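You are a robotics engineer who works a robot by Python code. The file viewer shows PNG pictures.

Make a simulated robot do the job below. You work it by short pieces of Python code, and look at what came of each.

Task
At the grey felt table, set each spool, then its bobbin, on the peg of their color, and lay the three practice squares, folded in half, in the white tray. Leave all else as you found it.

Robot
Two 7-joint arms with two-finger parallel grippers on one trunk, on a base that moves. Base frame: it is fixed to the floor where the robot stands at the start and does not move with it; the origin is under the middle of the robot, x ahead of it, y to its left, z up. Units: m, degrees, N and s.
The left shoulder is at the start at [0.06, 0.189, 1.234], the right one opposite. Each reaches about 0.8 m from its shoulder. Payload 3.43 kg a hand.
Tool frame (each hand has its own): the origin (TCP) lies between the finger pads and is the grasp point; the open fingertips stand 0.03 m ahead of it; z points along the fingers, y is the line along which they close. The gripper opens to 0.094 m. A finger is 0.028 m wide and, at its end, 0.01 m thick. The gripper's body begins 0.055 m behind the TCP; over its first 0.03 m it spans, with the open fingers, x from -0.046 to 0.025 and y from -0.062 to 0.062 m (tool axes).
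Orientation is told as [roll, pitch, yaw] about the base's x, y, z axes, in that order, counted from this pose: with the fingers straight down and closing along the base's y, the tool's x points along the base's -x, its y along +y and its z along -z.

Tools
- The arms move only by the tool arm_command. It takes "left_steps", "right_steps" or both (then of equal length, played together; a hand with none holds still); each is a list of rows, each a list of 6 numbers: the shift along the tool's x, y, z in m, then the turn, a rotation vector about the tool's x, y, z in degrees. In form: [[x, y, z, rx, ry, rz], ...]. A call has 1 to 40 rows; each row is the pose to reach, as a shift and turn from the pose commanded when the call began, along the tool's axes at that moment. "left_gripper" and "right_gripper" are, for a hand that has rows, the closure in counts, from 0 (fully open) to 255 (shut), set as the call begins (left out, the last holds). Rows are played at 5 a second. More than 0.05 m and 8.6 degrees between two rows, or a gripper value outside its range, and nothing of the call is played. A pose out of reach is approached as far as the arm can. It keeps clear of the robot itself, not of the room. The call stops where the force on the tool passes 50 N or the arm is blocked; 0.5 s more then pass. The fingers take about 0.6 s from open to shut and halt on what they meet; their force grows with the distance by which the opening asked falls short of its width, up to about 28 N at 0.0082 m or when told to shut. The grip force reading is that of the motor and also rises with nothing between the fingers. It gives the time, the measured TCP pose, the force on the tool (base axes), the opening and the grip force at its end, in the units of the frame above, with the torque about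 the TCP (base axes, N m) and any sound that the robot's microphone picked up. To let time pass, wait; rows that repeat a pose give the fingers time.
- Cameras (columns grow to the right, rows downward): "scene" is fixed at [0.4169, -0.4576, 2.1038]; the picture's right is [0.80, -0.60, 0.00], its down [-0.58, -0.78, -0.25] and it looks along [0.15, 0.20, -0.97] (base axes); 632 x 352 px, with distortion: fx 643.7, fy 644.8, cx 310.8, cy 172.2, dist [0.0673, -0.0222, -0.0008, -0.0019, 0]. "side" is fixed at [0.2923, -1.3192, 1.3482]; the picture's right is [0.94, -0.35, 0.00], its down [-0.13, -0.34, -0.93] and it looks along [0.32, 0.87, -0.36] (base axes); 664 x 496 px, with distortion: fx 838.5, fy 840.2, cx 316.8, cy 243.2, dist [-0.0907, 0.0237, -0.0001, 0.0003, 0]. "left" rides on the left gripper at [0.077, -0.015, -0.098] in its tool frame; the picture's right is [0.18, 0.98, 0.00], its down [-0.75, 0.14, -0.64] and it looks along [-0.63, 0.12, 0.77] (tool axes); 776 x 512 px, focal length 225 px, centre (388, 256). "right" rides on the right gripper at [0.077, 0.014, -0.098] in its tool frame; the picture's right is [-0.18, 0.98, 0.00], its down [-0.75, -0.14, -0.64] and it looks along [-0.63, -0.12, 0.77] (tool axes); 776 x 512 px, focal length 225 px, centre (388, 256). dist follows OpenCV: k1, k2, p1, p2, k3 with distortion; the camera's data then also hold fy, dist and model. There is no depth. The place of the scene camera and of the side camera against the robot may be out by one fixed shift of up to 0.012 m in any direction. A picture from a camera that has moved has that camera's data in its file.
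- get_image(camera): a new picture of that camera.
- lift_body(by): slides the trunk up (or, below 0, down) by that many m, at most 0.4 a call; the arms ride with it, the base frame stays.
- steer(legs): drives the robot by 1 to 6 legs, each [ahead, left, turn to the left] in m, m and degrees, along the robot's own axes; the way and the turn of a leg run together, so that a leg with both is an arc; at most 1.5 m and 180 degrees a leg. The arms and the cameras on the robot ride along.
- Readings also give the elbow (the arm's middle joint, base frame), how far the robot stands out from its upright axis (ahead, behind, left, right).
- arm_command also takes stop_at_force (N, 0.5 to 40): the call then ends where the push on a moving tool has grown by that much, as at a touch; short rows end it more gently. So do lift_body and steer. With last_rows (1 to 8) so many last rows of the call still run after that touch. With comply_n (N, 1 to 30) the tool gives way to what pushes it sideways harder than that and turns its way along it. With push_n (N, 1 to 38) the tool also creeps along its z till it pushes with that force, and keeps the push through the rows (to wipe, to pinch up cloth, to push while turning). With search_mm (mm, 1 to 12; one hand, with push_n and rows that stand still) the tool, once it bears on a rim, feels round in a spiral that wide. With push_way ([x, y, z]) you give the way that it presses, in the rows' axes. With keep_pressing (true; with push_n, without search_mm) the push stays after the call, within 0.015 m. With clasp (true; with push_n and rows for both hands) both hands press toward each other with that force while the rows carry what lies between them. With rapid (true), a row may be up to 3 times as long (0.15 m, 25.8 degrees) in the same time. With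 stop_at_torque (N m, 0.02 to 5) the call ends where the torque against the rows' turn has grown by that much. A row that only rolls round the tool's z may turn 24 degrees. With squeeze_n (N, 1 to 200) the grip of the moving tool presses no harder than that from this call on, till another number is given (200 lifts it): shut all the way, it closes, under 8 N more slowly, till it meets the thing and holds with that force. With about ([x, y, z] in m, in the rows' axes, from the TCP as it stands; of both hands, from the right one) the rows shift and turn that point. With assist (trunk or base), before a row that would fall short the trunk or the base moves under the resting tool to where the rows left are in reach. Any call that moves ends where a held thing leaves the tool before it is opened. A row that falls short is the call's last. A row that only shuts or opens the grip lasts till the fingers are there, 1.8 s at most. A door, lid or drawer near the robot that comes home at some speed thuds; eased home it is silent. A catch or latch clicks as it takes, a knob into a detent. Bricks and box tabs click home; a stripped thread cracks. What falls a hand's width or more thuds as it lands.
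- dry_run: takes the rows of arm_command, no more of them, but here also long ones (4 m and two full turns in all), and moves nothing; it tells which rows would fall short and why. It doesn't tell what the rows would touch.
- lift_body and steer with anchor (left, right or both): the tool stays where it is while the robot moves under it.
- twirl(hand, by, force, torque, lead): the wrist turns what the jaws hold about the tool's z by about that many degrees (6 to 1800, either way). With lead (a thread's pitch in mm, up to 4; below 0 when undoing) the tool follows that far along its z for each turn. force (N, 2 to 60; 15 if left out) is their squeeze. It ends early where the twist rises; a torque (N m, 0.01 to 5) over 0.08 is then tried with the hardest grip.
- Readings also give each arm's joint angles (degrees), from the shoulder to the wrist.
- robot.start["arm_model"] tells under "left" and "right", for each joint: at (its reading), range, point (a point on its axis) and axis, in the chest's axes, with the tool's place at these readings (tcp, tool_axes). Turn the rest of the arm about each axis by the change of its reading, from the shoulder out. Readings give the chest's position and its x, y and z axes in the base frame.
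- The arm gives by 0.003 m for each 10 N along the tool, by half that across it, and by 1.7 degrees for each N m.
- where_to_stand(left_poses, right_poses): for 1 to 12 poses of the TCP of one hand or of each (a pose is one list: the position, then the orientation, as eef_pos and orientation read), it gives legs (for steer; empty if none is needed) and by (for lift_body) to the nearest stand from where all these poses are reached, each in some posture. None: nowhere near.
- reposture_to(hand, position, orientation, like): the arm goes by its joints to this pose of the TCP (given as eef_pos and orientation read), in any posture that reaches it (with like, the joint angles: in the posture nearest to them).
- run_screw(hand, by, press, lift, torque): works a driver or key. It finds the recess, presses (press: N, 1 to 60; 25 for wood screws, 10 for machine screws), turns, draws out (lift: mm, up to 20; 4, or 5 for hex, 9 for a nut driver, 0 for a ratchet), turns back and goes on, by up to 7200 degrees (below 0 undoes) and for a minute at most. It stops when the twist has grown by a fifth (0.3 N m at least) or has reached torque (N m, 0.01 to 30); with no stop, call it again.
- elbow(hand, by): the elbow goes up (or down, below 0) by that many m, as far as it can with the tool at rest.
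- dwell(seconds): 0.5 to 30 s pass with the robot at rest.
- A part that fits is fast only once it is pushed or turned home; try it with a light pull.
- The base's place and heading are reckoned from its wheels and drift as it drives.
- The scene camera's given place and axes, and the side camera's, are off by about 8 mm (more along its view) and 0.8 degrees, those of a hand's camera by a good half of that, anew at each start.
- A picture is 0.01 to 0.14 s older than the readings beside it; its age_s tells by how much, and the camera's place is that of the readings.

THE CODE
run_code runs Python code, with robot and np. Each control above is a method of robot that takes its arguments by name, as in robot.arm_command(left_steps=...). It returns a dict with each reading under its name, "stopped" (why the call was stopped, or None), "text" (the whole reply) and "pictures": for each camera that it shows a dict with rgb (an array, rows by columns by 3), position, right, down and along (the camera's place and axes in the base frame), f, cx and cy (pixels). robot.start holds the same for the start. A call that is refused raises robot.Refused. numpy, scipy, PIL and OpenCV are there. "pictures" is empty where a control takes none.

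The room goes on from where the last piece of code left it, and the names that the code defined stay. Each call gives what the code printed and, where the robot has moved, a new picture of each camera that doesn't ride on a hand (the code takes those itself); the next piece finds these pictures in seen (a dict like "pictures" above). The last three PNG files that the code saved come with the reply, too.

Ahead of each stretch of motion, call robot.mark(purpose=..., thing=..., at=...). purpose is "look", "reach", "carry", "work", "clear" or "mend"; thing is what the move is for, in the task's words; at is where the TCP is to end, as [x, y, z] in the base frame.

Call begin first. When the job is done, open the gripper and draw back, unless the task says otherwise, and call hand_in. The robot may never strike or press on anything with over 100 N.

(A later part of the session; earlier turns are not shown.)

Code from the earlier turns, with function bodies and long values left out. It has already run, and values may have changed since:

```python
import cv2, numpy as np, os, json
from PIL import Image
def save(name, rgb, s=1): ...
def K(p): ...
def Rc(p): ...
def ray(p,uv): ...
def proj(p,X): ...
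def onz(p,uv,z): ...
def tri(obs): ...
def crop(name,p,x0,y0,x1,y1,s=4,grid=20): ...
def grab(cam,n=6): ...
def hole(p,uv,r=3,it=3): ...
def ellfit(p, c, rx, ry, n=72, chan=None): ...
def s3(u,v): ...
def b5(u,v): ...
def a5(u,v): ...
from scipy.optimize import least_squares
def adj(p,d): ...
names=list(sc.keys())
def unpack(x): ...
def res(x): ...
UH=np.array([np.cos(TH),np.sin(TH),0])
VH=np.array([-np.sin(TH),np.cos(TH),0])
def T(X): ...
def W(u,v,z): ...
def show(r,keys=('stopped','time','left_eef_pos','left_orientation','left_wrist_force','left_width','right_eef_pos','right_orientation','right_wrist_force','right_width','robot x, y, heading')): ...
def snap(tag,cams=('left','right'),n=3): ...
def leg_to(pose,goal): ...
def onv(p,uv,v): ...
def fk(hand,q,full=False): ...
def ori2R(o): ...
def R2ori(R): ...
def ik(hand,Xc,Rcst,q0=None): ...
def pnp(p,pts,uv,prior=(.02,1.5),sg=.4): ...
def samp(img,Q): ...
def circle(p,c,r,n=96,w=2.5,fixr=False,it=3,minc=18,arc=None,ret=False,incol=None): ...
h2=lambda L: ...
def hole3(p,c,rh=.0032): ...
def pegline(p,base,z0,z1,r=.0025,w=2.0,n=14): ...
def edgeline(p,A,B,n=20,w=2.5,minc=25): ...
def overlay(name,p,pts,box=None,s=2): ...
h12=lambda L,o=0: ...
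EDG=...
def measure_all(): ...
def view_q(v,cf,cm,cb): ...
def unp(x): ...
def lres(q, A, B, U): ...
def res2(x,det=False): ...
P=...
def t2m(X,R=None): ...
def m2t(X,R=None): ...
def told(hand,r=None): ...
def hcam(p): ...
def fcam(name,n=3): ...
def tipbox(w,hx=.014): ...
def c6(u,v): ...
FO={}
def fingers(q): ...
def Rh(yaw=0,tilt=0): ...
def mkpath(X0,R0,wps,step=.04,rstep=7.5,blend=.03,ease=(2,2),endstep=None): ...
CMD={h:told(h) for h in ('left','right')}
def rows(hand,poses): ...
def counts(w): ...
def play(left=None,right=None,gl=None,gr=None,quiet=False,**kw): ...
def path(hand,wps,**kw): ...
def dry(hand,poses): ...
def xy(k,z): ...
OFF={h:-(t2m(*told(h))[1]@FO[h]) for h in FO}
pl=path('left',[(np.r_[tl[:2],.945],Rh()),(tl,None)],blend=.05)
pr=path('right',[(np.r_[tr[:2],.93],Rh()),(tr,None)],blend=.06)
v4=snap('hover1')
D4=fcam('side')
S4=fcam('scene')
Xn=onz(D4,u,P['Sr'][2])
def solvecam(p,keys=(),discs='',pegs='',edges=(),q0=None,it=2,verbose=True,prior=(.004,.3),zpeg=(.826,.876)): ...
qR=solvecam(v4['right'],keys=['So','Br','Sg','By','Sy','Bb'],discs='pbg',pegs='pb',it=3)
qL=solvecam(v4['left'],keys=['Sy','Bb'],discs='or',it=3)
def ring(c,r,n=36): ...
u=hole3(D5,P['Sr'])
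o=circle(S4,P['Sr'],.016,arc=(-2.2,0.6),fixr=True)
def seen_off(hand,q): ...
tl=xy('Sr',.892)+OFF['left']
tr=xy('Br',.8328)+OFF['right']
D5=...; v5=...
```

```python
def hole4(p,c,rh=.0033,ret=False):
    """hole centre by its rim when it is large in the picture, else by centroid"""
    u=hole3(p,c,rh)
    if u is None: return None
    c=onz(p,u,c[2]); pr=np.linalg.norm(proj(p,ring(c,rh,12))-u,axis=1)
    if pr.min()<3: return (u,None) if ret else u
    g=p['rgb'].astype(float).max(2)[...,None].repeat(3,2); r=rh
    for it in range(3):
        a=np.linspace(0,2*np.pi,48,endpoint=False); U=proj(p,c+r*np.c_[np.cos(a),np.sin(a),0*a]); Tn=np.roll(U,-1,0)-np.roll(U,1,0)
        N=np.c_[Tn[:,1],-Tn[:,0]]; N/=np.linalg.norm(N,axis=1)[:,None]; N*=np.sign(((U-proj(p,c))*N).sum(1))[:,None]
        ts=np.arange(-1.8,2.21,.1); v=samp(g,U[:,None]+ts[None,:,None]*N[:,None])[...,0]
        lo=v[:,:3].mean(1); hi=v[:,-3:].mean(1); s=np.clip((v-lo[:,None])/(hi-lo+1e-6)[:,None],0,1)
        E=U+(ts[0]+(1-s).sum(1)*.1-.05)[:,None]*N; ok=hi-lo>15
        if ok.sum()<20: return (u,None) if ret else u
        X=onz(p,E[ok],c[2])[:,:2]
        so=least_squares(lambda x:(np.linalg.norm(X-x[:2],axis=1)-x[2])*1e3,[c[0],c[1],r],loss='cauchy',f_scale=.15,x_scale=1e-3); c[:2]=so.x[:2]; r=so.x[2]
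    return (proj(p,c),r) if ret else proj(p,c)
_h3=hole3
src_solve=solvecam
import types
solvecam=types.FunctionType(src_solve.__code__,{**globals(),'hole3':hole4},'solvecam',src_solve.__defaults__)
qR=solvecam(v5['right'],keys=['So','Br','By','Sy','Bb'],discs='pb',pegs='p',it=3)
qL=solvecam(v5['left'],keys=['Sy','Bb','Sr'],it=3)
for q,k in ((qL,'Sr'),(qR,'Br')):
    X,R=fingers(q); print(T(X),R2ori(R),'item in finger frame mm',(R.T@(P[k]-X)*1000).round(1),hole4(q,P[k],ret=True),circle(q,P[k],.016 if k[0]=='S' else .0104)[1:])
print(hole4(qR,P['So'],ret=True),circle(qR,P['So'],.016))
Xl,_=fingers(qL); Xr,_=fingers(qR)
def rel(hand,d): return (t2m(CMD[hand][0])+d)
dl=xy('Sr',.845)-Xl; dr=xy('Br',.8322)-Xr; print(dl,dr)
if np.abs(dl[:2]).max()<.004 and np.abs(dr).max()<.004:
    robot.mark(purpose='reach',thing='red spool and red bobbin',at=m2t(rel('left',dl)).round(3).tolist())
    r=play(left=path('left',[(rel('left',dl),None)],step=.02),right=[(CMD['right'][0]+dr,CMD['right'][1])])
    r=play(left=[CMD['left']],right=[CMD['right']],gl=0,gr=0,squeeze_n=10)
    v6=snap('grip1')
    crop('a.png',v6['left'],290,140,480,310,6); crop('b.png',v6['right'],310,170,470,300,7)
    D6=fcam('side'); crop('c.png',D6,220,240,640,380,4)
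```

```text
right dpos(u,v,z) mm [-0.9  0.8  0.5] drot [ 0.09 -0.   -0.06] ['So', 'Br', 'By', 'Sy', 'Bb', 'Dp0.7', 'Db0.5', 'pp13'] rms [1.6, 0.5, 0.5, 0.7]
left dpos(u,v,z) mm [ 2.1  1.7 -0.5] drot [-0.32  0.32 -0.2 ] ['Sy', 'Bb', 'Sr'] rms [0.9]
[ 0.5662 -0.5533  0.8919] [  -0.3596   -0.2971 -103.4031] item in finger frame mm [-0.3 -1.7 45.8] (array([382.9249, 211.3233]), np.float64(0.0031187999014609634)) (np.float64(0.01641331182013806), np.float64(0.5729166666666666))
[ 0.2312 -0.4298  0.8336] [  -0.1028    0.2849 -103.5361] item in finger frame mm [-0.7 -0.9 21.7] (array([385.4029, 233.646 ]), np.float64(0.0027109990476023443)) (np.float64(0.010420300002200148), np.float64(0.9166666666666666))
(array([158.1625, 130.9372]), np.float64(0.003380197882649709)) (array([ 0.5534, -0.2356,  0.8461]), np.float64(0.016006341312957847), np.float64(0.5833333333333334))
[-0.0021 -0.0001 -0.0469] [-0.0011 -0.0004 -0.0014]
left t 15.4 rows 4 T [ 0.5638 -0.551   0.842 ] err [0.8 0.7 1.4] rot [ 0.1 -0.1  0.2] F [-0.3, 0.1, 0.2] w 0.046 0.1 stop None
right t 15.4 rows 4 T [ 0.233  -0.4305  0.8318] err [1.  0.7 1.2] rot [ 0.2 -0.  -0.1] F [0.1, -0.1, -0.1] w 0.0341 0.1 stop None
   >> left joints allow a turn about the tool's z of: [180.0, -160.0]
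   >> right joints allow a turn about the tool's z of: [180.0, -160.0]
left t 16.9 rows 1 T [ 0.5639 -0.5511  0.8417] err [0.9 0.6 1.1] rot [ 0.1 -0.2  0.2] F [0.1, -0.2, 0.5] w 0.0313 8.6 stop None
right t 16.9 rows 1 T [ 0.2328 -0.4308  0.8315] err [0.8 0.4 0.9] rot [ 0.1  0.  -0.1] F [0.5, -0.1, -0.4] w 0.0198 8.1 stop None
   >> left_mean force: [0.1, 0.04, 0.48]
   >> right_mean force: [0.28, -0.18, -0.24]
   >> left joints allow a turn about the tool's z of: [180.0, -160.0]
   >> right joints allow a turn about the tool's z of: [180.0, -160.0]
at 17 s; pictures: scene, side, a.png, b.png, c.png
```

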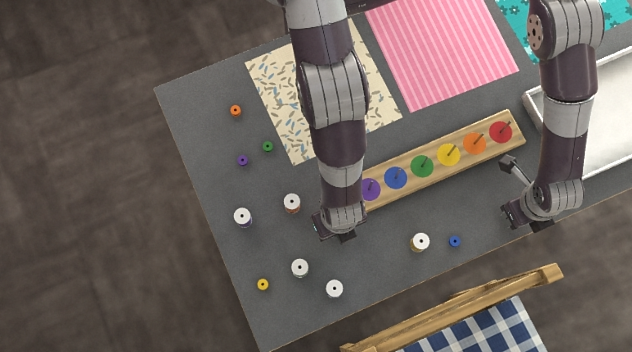

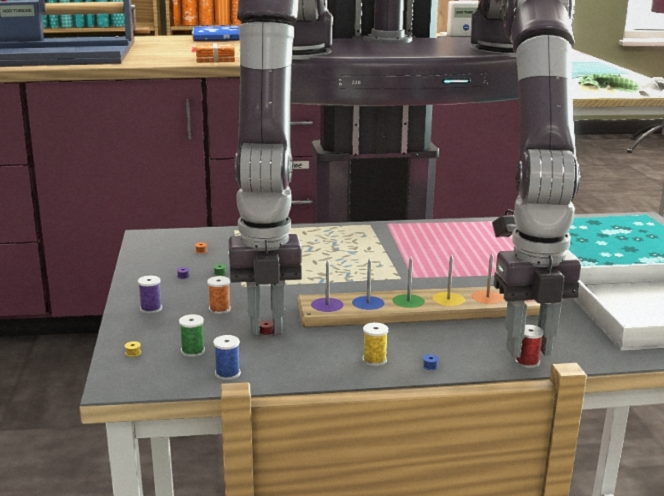

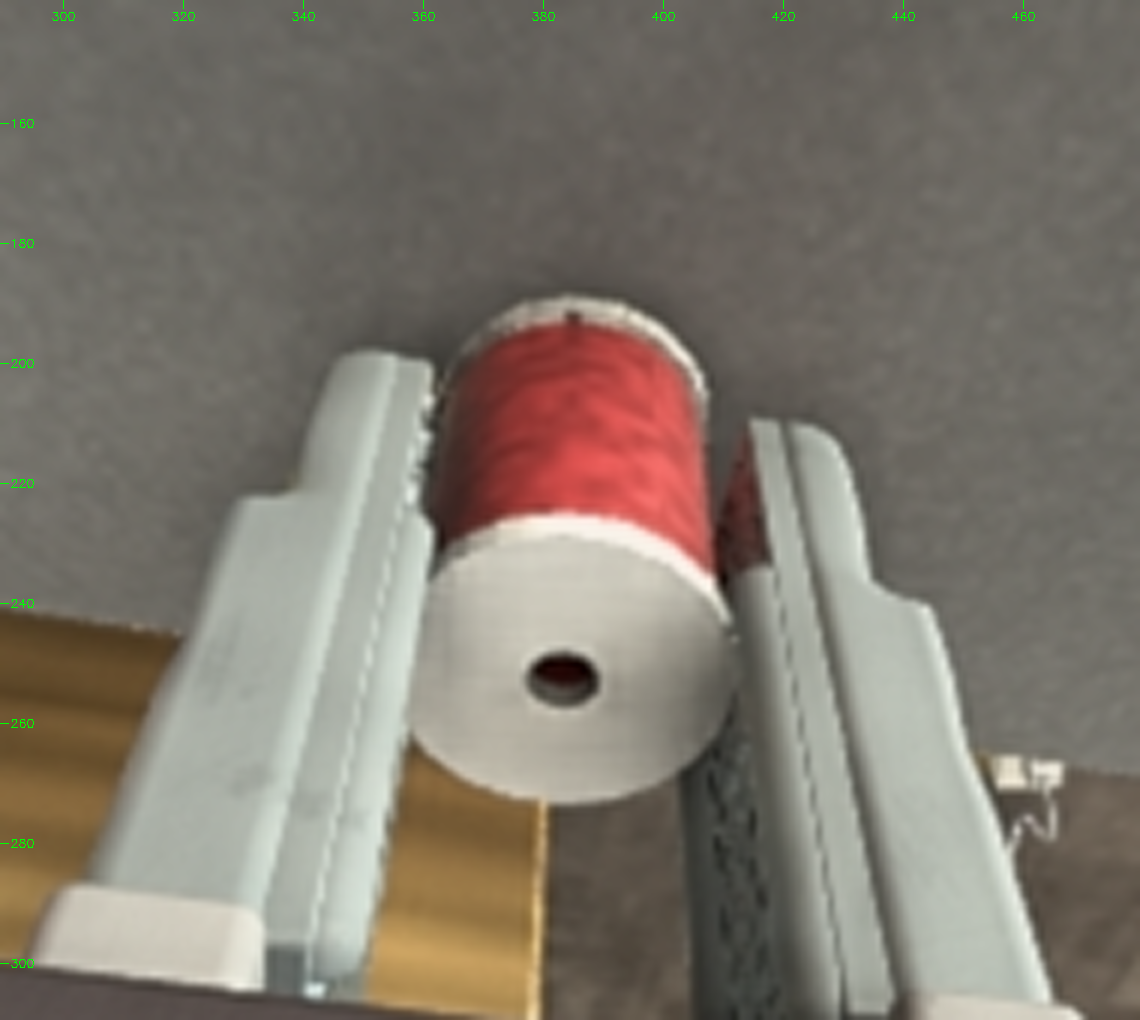

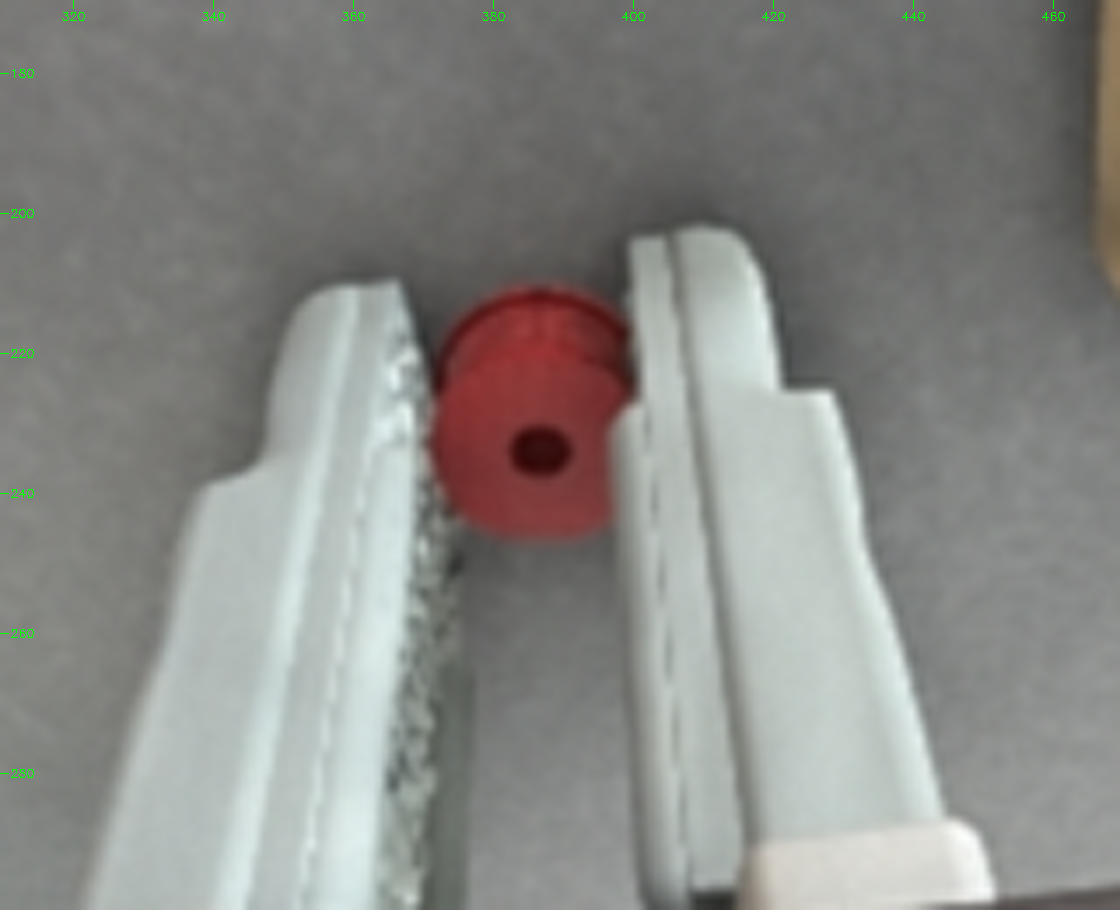

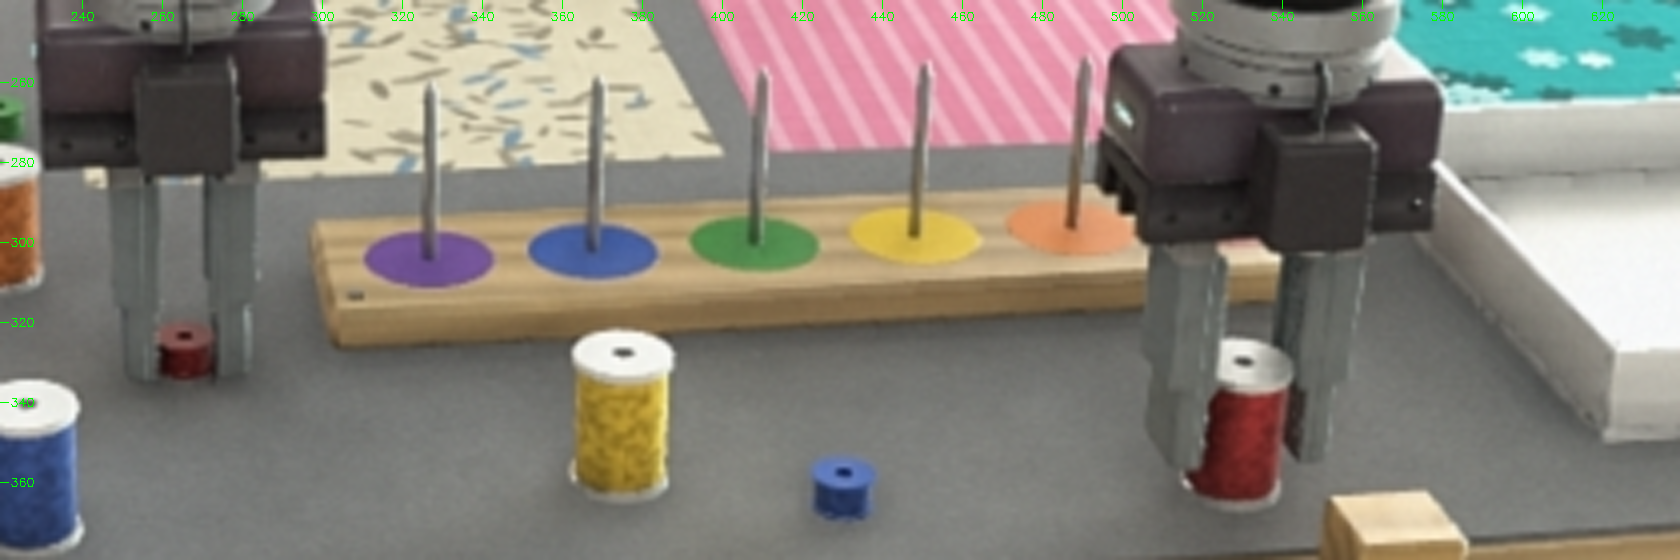

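```python
ZT=.8003; ZTIP=.8858
def here(h): return t2m(CMD[h][0])
tl=xy('Dr',.943)+OFF['left']; tr=W(.40,-.405,.94)
a=here('left'); b=here('right')
pl=path('left',[(np.r_[a[:2],.95],None,.07),(tl,Rh())])
pr=path('right',[(np.r_[b[:2],.94],None,.06),(tr,Rh())])
robot.mark(purpose='carry',thing='red spool',at=m2t(tl).round(3).tolist())
r=play(left=pl,right=pr)
v7=snap('peg1',n=4); D7=fcam('side',4)
save('a.png',v7['left']['rgb'][:400],2); crop('b.png',v7['left'],290,90,480,290,6); crop('c.png',D7,360,170,600,320,7)
```

```text
left t 19.1 rows 8 T [ 0.6237 -0.3827  0.9393] err [1.8 0.2 0.8] rot [ 0.  -0.2  0.2] F [0.0, 0.4, 0.0] w 0.0313 8.2 stop None
right t 19.1 rows 8 T [ 0.4014 -0.4047  0.941 ] err [ 1.4 -0.1  1. ] rot [-0.   0.  -0.1] F [0.2, -0.1, -0.1] w 0.0198 8.5 stop None
   >> left joints allow a turn about the tool's z of: [180.0, -160.0]
   >> right joints allow a turn about the tool's z of: [150.0, -180.0]
at 19 s; pictures: scene, side, a.png, b.png, c.png
```

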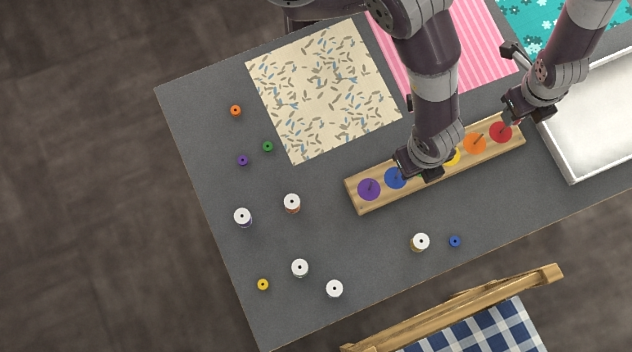

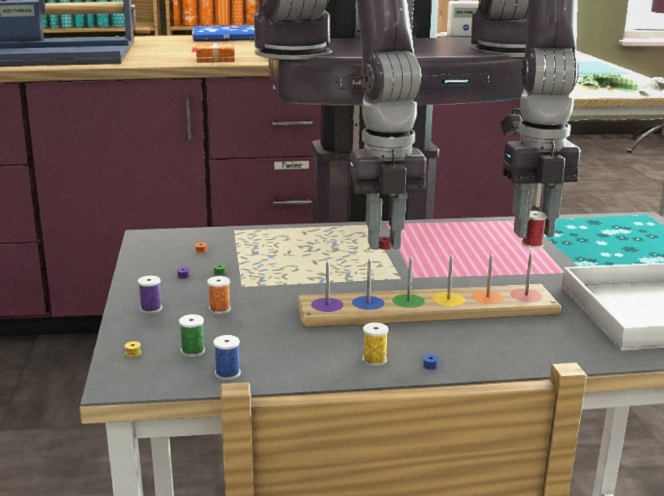

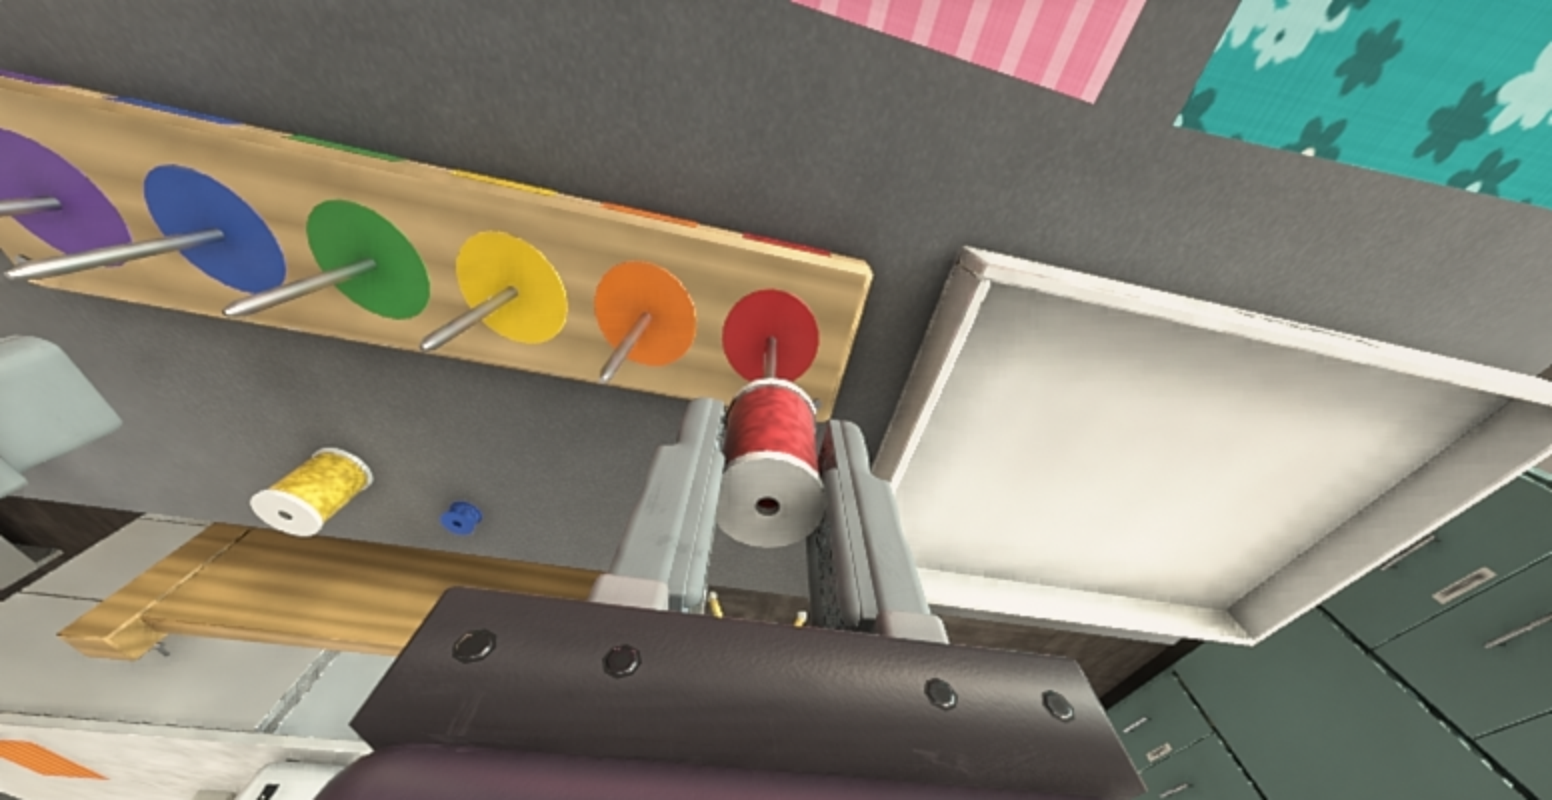

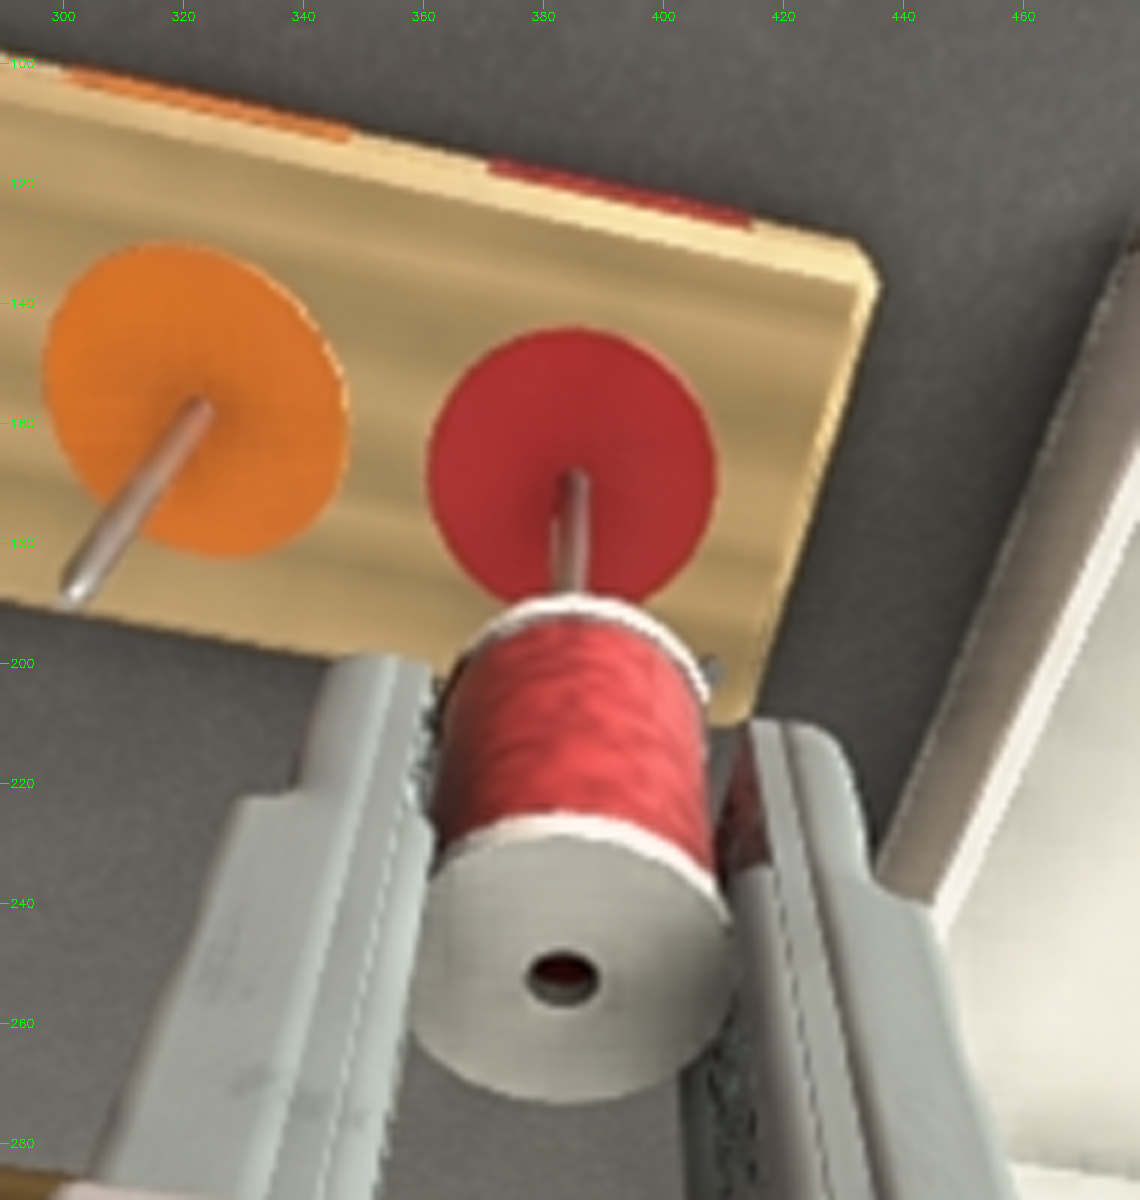

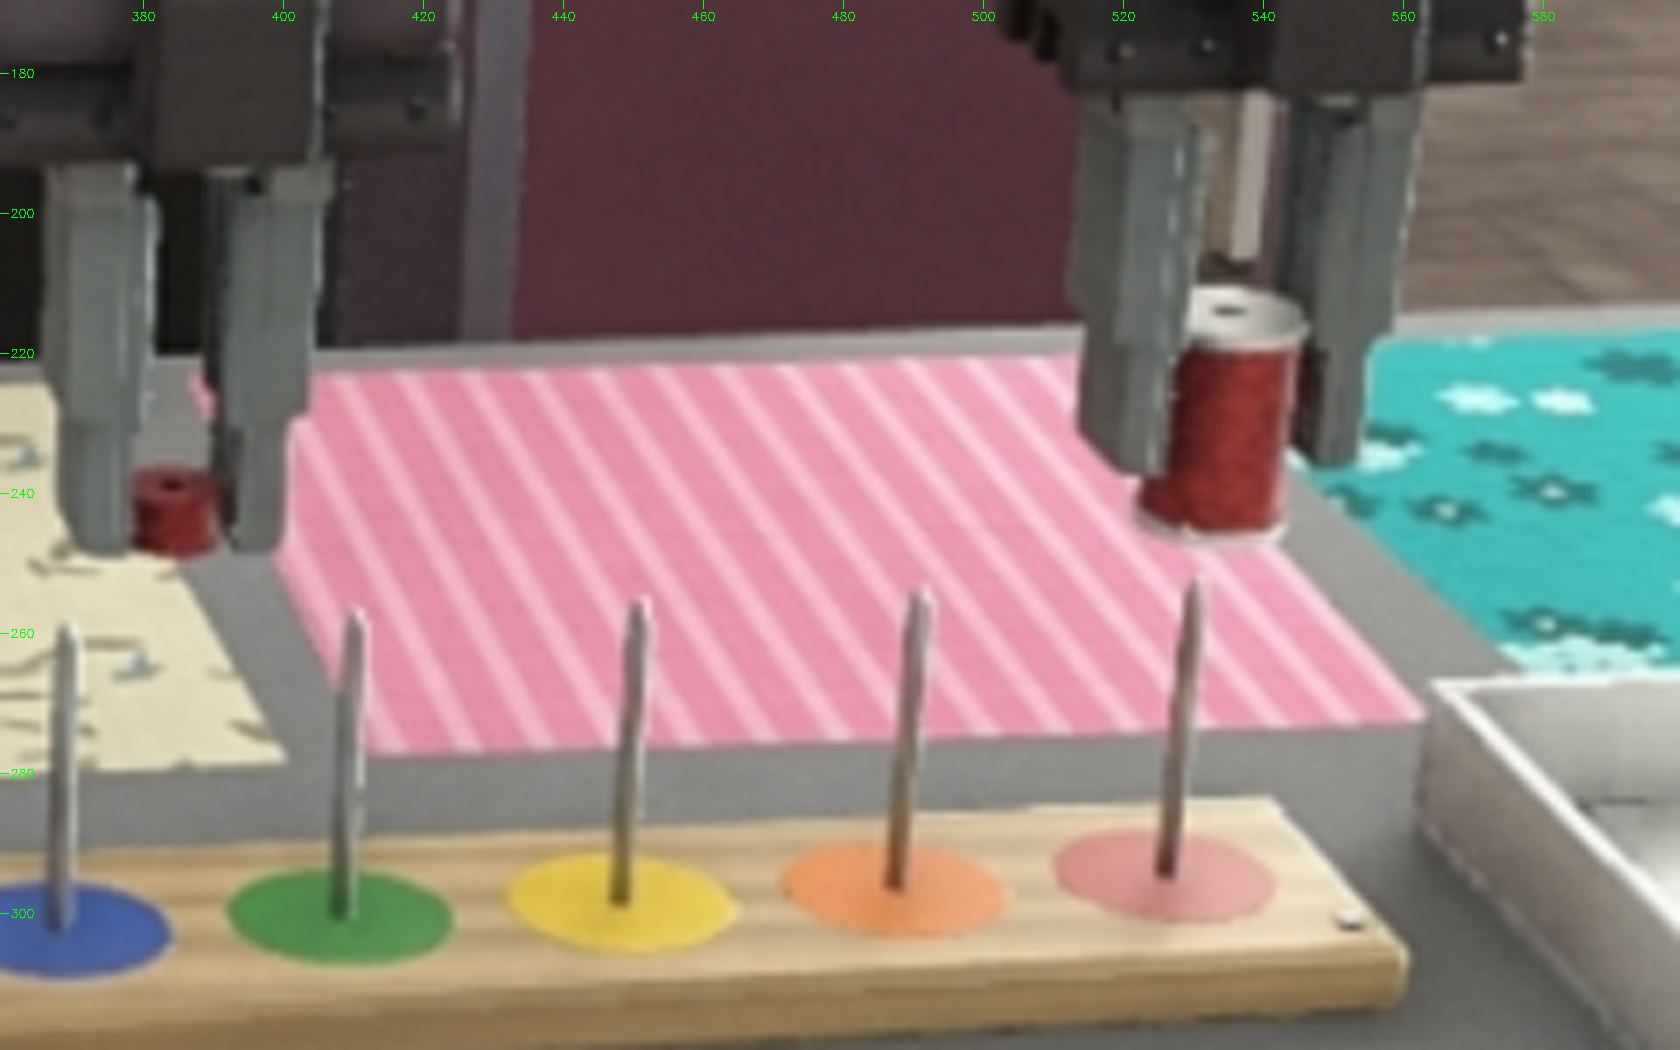

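```python
qL=solvecam(v7['left'],keys=['Sy','Bb'],discs='pbgyor',pegs='bgyo',edges=['c2cd'],it=3)
def uvz(d): return (np.array([d@UH,d@VH,d[2]])*1000).round(2)
def held(q,D,zrel,kind,peg,name=None):
    X,R=fingers(q); c0=X+R@[0,0,zrel]
    u=hole4(q,c0); c=onz(q,u,c0[2]); ud=hole3(D,c)
    print('hole px',u,'by grasp height',uvz(c-xy(peg,ZTIP)))
    if ud is not None:
        c2,e=tri([(q,u),(D,ud)]); print('triangulated',uvz(c2-xy(peg,ZTIP)),e,'in finger frame',(R.T@(c2-X)*1000).round(2))
    else: c2=c
    H,r_=(.0458,.016) if kind=='S' else (.0115,.0103)
    az=np.arctan2(*(q['position']-c2)[[1,0]])
    o=circle(q,c2-[0,0,H],r_,fixr=True,arc=(az-1.15,az+1.15),n=50,ret=True)
    if o: print('bottom',uvz(o[0]-xy(peg,ZTIP)),o[2])
    o2=circle(q,c2,r_,arc=(az+np.pi-1.,az+np.pi+1.),n=50,fixr=True)
    if o2: print('top far edge',uvz(o2[0]-xy(peg,ZTIP)),o2[2])
    if name:
        a=overlay(name,q,[proj(q,np.r_[ring(c2,r_,60),ring(c2-[0,0,H],r_,60)]),proj(q,[xy(peg,z) for z in np.linspace(.816,ZTIP,15)])],(330,140,440,290),6)
        w=proj(D,c2).astype(int)
        b=overlay(name,D,[proj(D,np.r_[ring(c2,r_,24),ring(c2-[0,0,H],r_,24)]),proj(D,[xy(peg,z) for z in np.linspace(.816,ZTIP,15)])],(w[0]-35,w[1]-20,w[0]+35,w[1]+70),10)
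        Image.fromarray(np.hstack([a,b])).save(name)
    return c2,(o[0] if o else None)
print(T(fingers(qL)[0]),R2ori(fingers(qL)[1]))
top,bot=held(qL,D7,-.001,'S','Dr','a.png')
qR=solvecam(v7['right'],keys=['Sy','Bb','So','Sp'],discs='pbgyor',pegs='pgyo',edges=['c2cd','c1cd'],it=3)
print(T(fingers(qR)[0]),R2ori(fingers(qR)[1]))
held(qR,D7,.0205,'B','Db','b.png')
```

```text
left dpos(u,v,z) mm [ 0.6  0.9 -0.1] drot [-0.03  0.   -0.03] ['Sy', 'Bb', 'Dp0.4', 'Db0.9', 'Dg1.0', 'Dy0.9', 'Do0.9', 'Dr0.8', 'pb14', 'pg12', 'py14', 'po14', 'c2cd'] rms [1.1, 0.3, 0.2, 0.2, 0.5, 0.2, 0.3, 0.8, 0.8, 0.1, 0.2, 0.2]
[ 0.6227 -0.385   0.9425] [   0.0673   -0.0007 -103.203 ]
hole px [383.342  252.8444] by grasp height [ 1.33  1.8  57.68]
triangulated [ 2.01  0.73 56.78] [array([0.9, 0.6]), array([-0.4,  0.1])] in finger frame [-0.14  0.3  -0.1 ]
bottom [ 1.59  1.73 10.98] 0.8
top far edge [ 1.37  1.09 56.78] 0.98
right dpos(u,v,z) mm [-1.3  0.7  0.2] drot [0.03 0.16 0.02] ['Sy', 'So', 'Dp1.0', 'Db0.9', 'Dg0.9', 'Dy0.9', 'Do1.0', 'Dr0.7', 'pp13', 'pg14', 'py14', 'po14', 'c1cd'] rms [14.1, 0.2, 0.2, 0.2, 0.3, 0.4, 0.3, 0.5, 0.6, 0.1, 0.4, 0.2]
[ 0.398  -0.4043  0.9414] [  -0.1784    0.0555 -103.4472]
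hole px [386.7385 234.0802] by grasp height [ 16.9  -17.95  35.13]
triangulated [ 17.88 -17.99  35.38] [array([1.5, 0. ]), array([-0.7, -0. ])] in finger frame [-0.19  0.93 20.25]
bottom [ 16.82 -17.83  23.88] 0.88
top far edge [ 16.96 -17.48  35.38] 0.86
at 19 s; pictures: a.png, b.png
```

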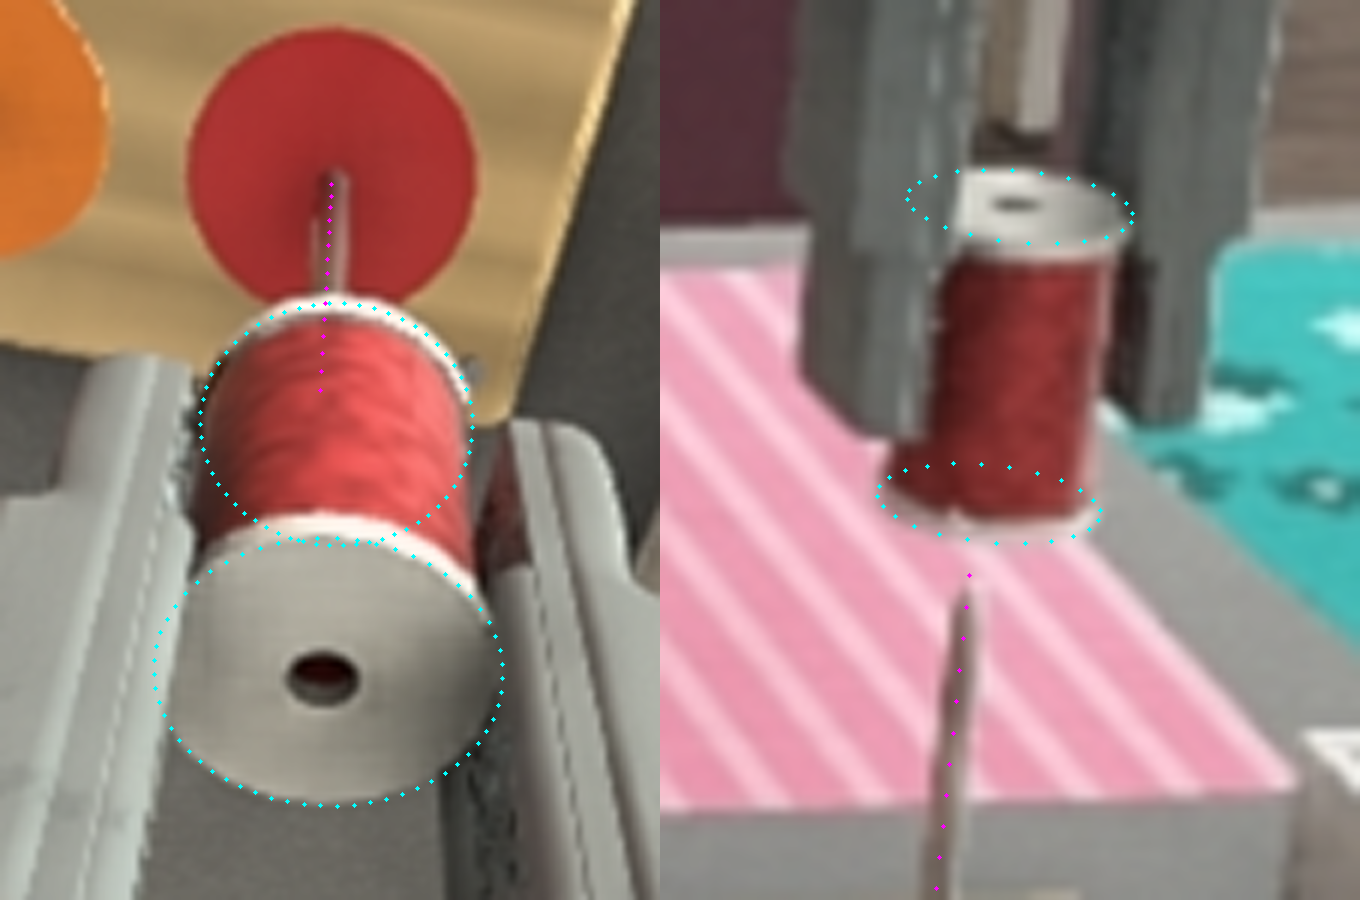

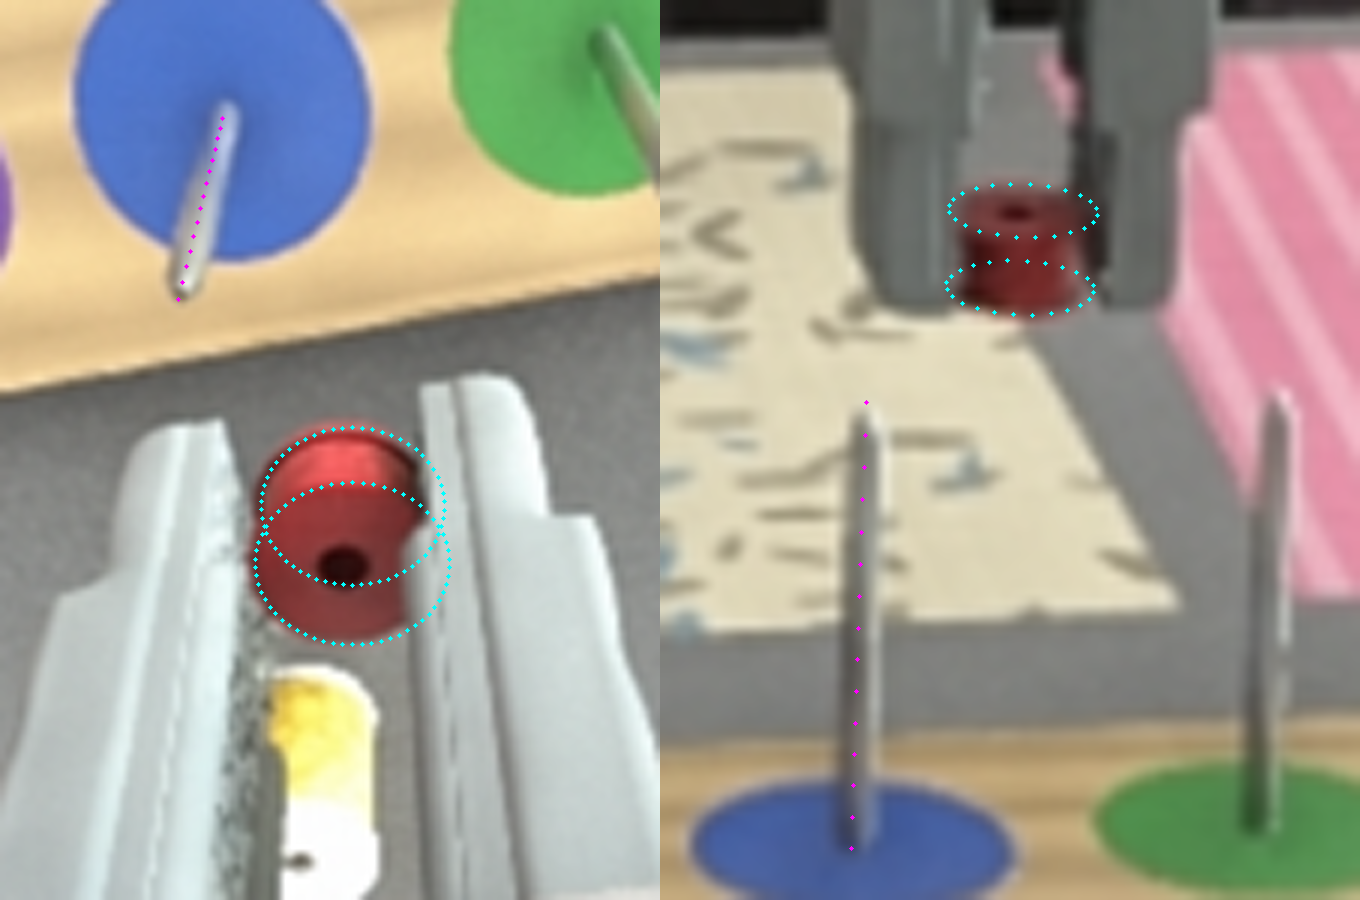

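```python
EXP={'left':np.array([1.0,.5,1.1])*1e-3,'right':np.array([.9,.4,1.0])*1e-3}
def thread(hand,corr,gap,depth,f=5):
    """corr: sideways shift wanted (map frame); gap: height of the part's underside over the tip; depth: whole way down"""
    X,_=told(hand); R=CMD[hand][1]; X1=X+np.r_[corr[:2],0]-EXP[hand]
    zs=[min(gap*.45,.005)]; 
    while zs[-1]<depth-1e-6: zs.append(min(depth,zs[-1]+.005))
    ps=[(X1-[0,0,z],R) for z in zs]
    return play(**{hand:ps},stop_at_force=f)
corr=-(1.5e-3*UH+1.35e-3*VH)
depth=(ZTIP+.01098)-(.8159+.0008)
robot.mark(purpose='carry',thing='red spool',at=(told('left')[0]+corr-[0,0,depth]).round(3).tolist())
r=thread('left',corr,.011,depth)
v8=snap('on1',cams=('left',)); D8=fcam('side',3)
crop('a.png',v8['left'],290,130,480,300,6); crop('c.png',D8,420,200,620,330,7)
```

```text
left t 23.3 rows 17 T [ 0.6223 -0.3843  0.8593] err [1.  0.2 1.2] rot [ 0.  -0.2  0.2] F [-0.1, 0.0, 0.1] w 0.0313 8.2 stop None
   >> left joints allow a turn about the tool's z of: [180.0, -160.0]
at 23 s; pictures: scene, side, a.png, c.png
```

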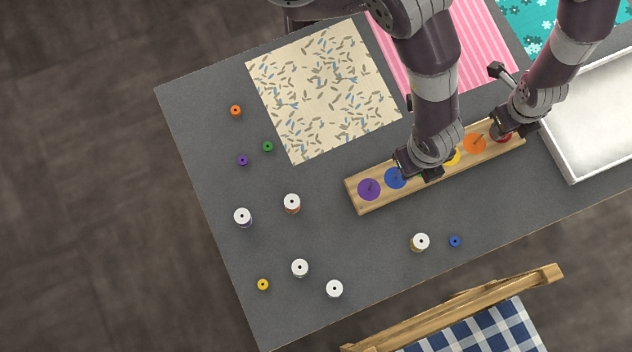

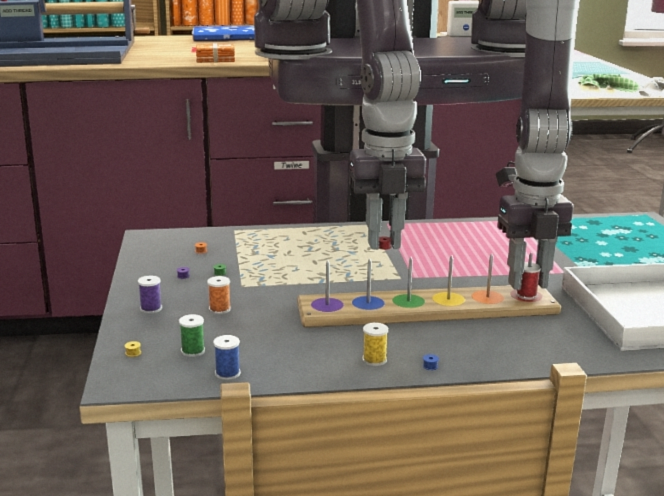

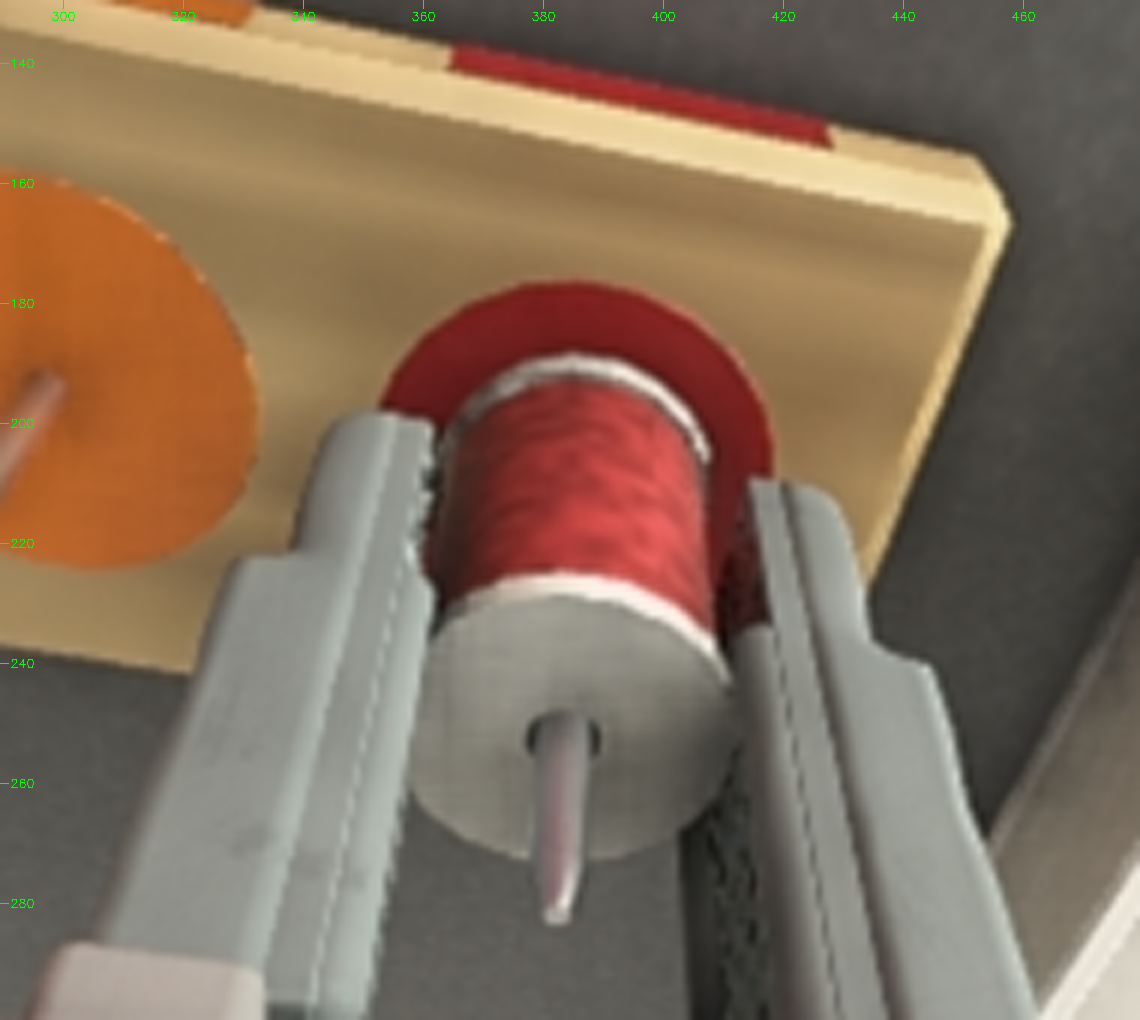

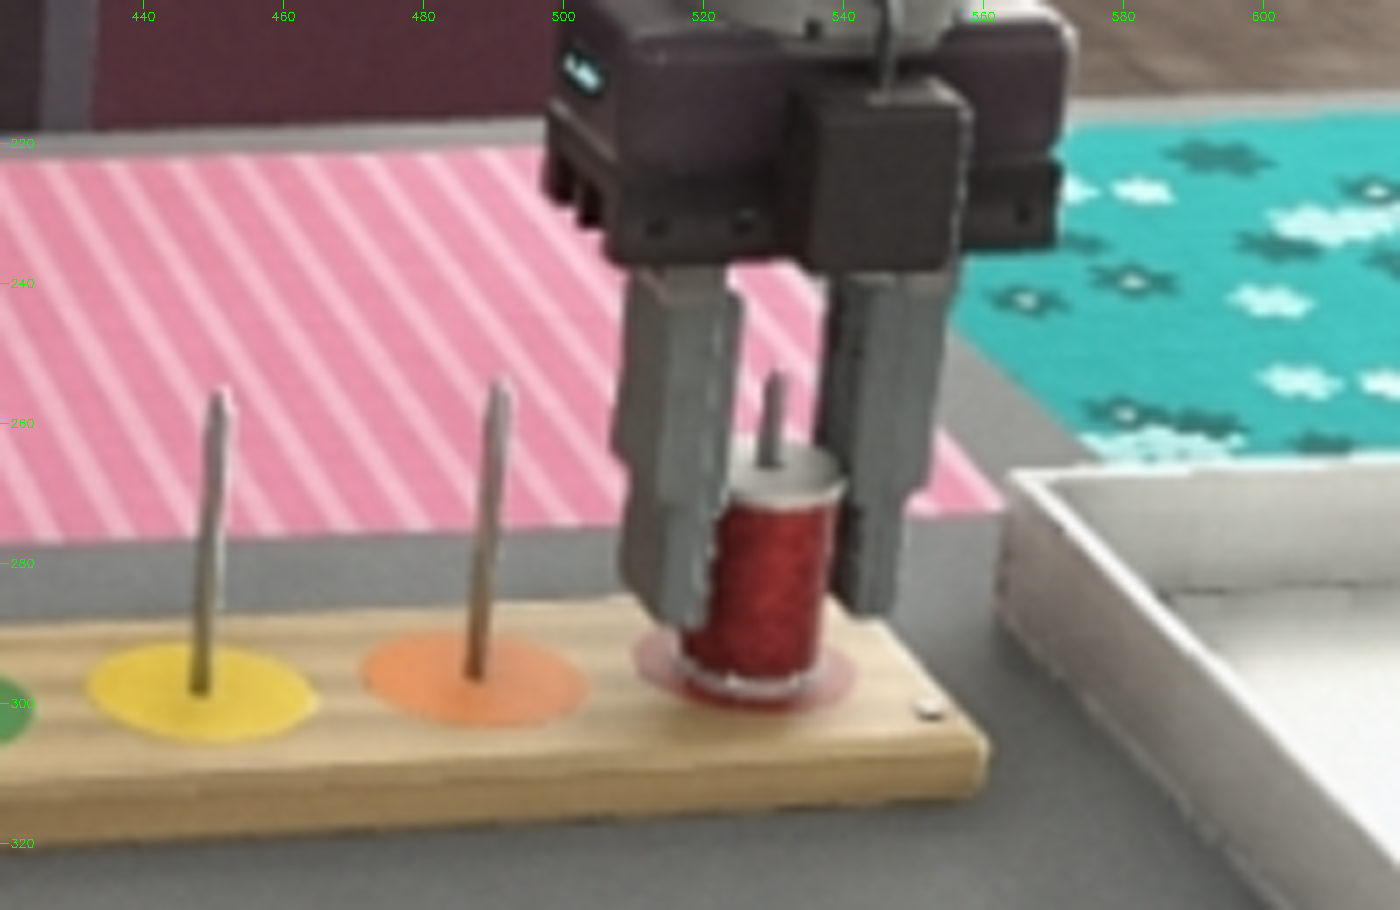

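```python
OFF['right']=seen_off('right',qR)-EXP['right']; print(OFF['right'])
a=here('left'); b=here('right')
pl=[CMD['left']]*2+path('left',[(np.r_[a[:2],.965],None,.04),(W(.86,-.29,.975),Rh())])
tr=xy('Dr',ZTIP+.011+.032)+OFF['right']
pr=[CMD['right']]*6+path('right',[(tr,Rh())])
print(len(pl),len(pr),dry('left',pl))
robot.mark(purpose='carry',thing='red bobbin',at=m2t(tr).round(3).tolist())
r=play(left=pl,right=pr,gl=.046)
v9=snap('peg2',n=3); D9=fcam('side',3)
save('a.png',v9['right']['rgb'][:400],2); save('c.png',v9['left']['rgb'][:400],2)
def held(q,D,zrel,kind,peg,name=None):
    X,R=fingers(q); c0=X+R@[0,0,zrel]
    u=hole4(q,c0); c=onz(q,u,c0[2]); out={'X':X,'px':u,'grasp':c}
    print('hole px',u.round(2),'by grasp height',uvz(c-xy(peg,ZTIP)),end=' | ')
    ud=hole(D,proj(D,c),2.4); d=ray(q,u)
    f=lambda t: proj(D,c+t[0]*d)[1]-ud[1]
    t=least_squares(f,[0.],x_scale=1e-3).x[0]; c2=c+t*d; out['side']=c2
    print('by side',uvz(c2-xy(peg,ZTIP)),'side du px',round(ud[0]-proj(D,c2)[0],2),end=' | ')
    cm_=(c+c2)/2 if abs(t)<.003 else c; out['top']=cm_
    H,r_=(.0456,.016) if kind=='S' else (.0115,.0103)
    az=np.arctan2(*(q['position']-cm_)[[1,0]])
    o=circle(q,cm_-[0,0,H],r_+.0001,fixr=True,arc=(az-1.1,az+1.1),n=50,ret=True)
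    if o: print('bottom',uvz(o[0]-xy(peg,ZTIP)),round(o[2],2),end=' | '); out['bot']=o[0]; out['botq']=o[2]
    print('in fingers',(R.T@(cm_-X)*1000).round(1))
    if name:
        c2=cm_
        a=overlay(name,q,[proj(q,np.r_[ring(c2,r_,40),ring(c2-[0,0,H],r_,40)]),proj(q,[xy(peg,z) for z in np.linspace(.816,ZTIP,15)])],(330,140,440,290),5)
        w=proj(D,c2).astype(int)
        b=overlay(name,D,[proj(D,np.r_[ring(c2,r_,16),ring(c2-[0,0,H],r_,16)]),proj(D,[xy(peg,z) for z in np.linspace(.816,ZTIP,15)])],(w[0]-35,w[1]-15,w[0]+35,w[1]+60),10)
        Image.fromarray(np.hstack([a,b])).save(name)
    return out
qR=solvecam(v9['right'],discs='bgyor',pegs='gyo',edges=['c2cd'],it=3,prior=(.004,.15))
hd=held(qR,D9,.0205,'B','Dr','b.png')
```

```text
[ 0.0023 -0.0016 -0.0014]
13 14 every row is in reach
left t 27.5 rows 14 T [ 0.861  -0.2894  0.9755] err [1.1 0.3 0.5] rot [ 0.2 -0.   0.2] F [0.1, 0.0, 0.5] w 0.0463 0.2 stop None
right t 27.5 rows 14 T [ 0.6244 -0.3864  0.9284] err [0.9 0.2 1. ] rot [-0.  -0.1 -0.1] F [-0.2, 0.0, -0.2] w 0.0198 8.3 stop None
   >> left joints allow a turn about the tool's z of: [130.0, -210.0]
   >> right joints allow a turn about the tool's z of: [130.0, -210.0]
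right dpos(u,v,z) mm [-2.1  0.7 -1.1] drot [-0.13  0.14  0.03] ['Db0.8', 'Dg1.0', 'Dy0.9', 'Do0.9', 'Dr0.7', 'pg13', 'py11', 'po14', 'c2cd'] rms [0.2, 0.3, 0.4, 0.2, 0.3, 0.8, 0.6, 1.0, 0.2]
hole px [386.85 234.09] by grasp height [-0.63 -0.76 21.44] | by side [-0.63 -0.77 21.42] side du px 0.45 | bottom [-0.8  -1.08  9.93] 0.82 | in fingers [-0.2  0.  20.5]
at 27 s; pictures: scene, side, a.png, c.png, b.png
```

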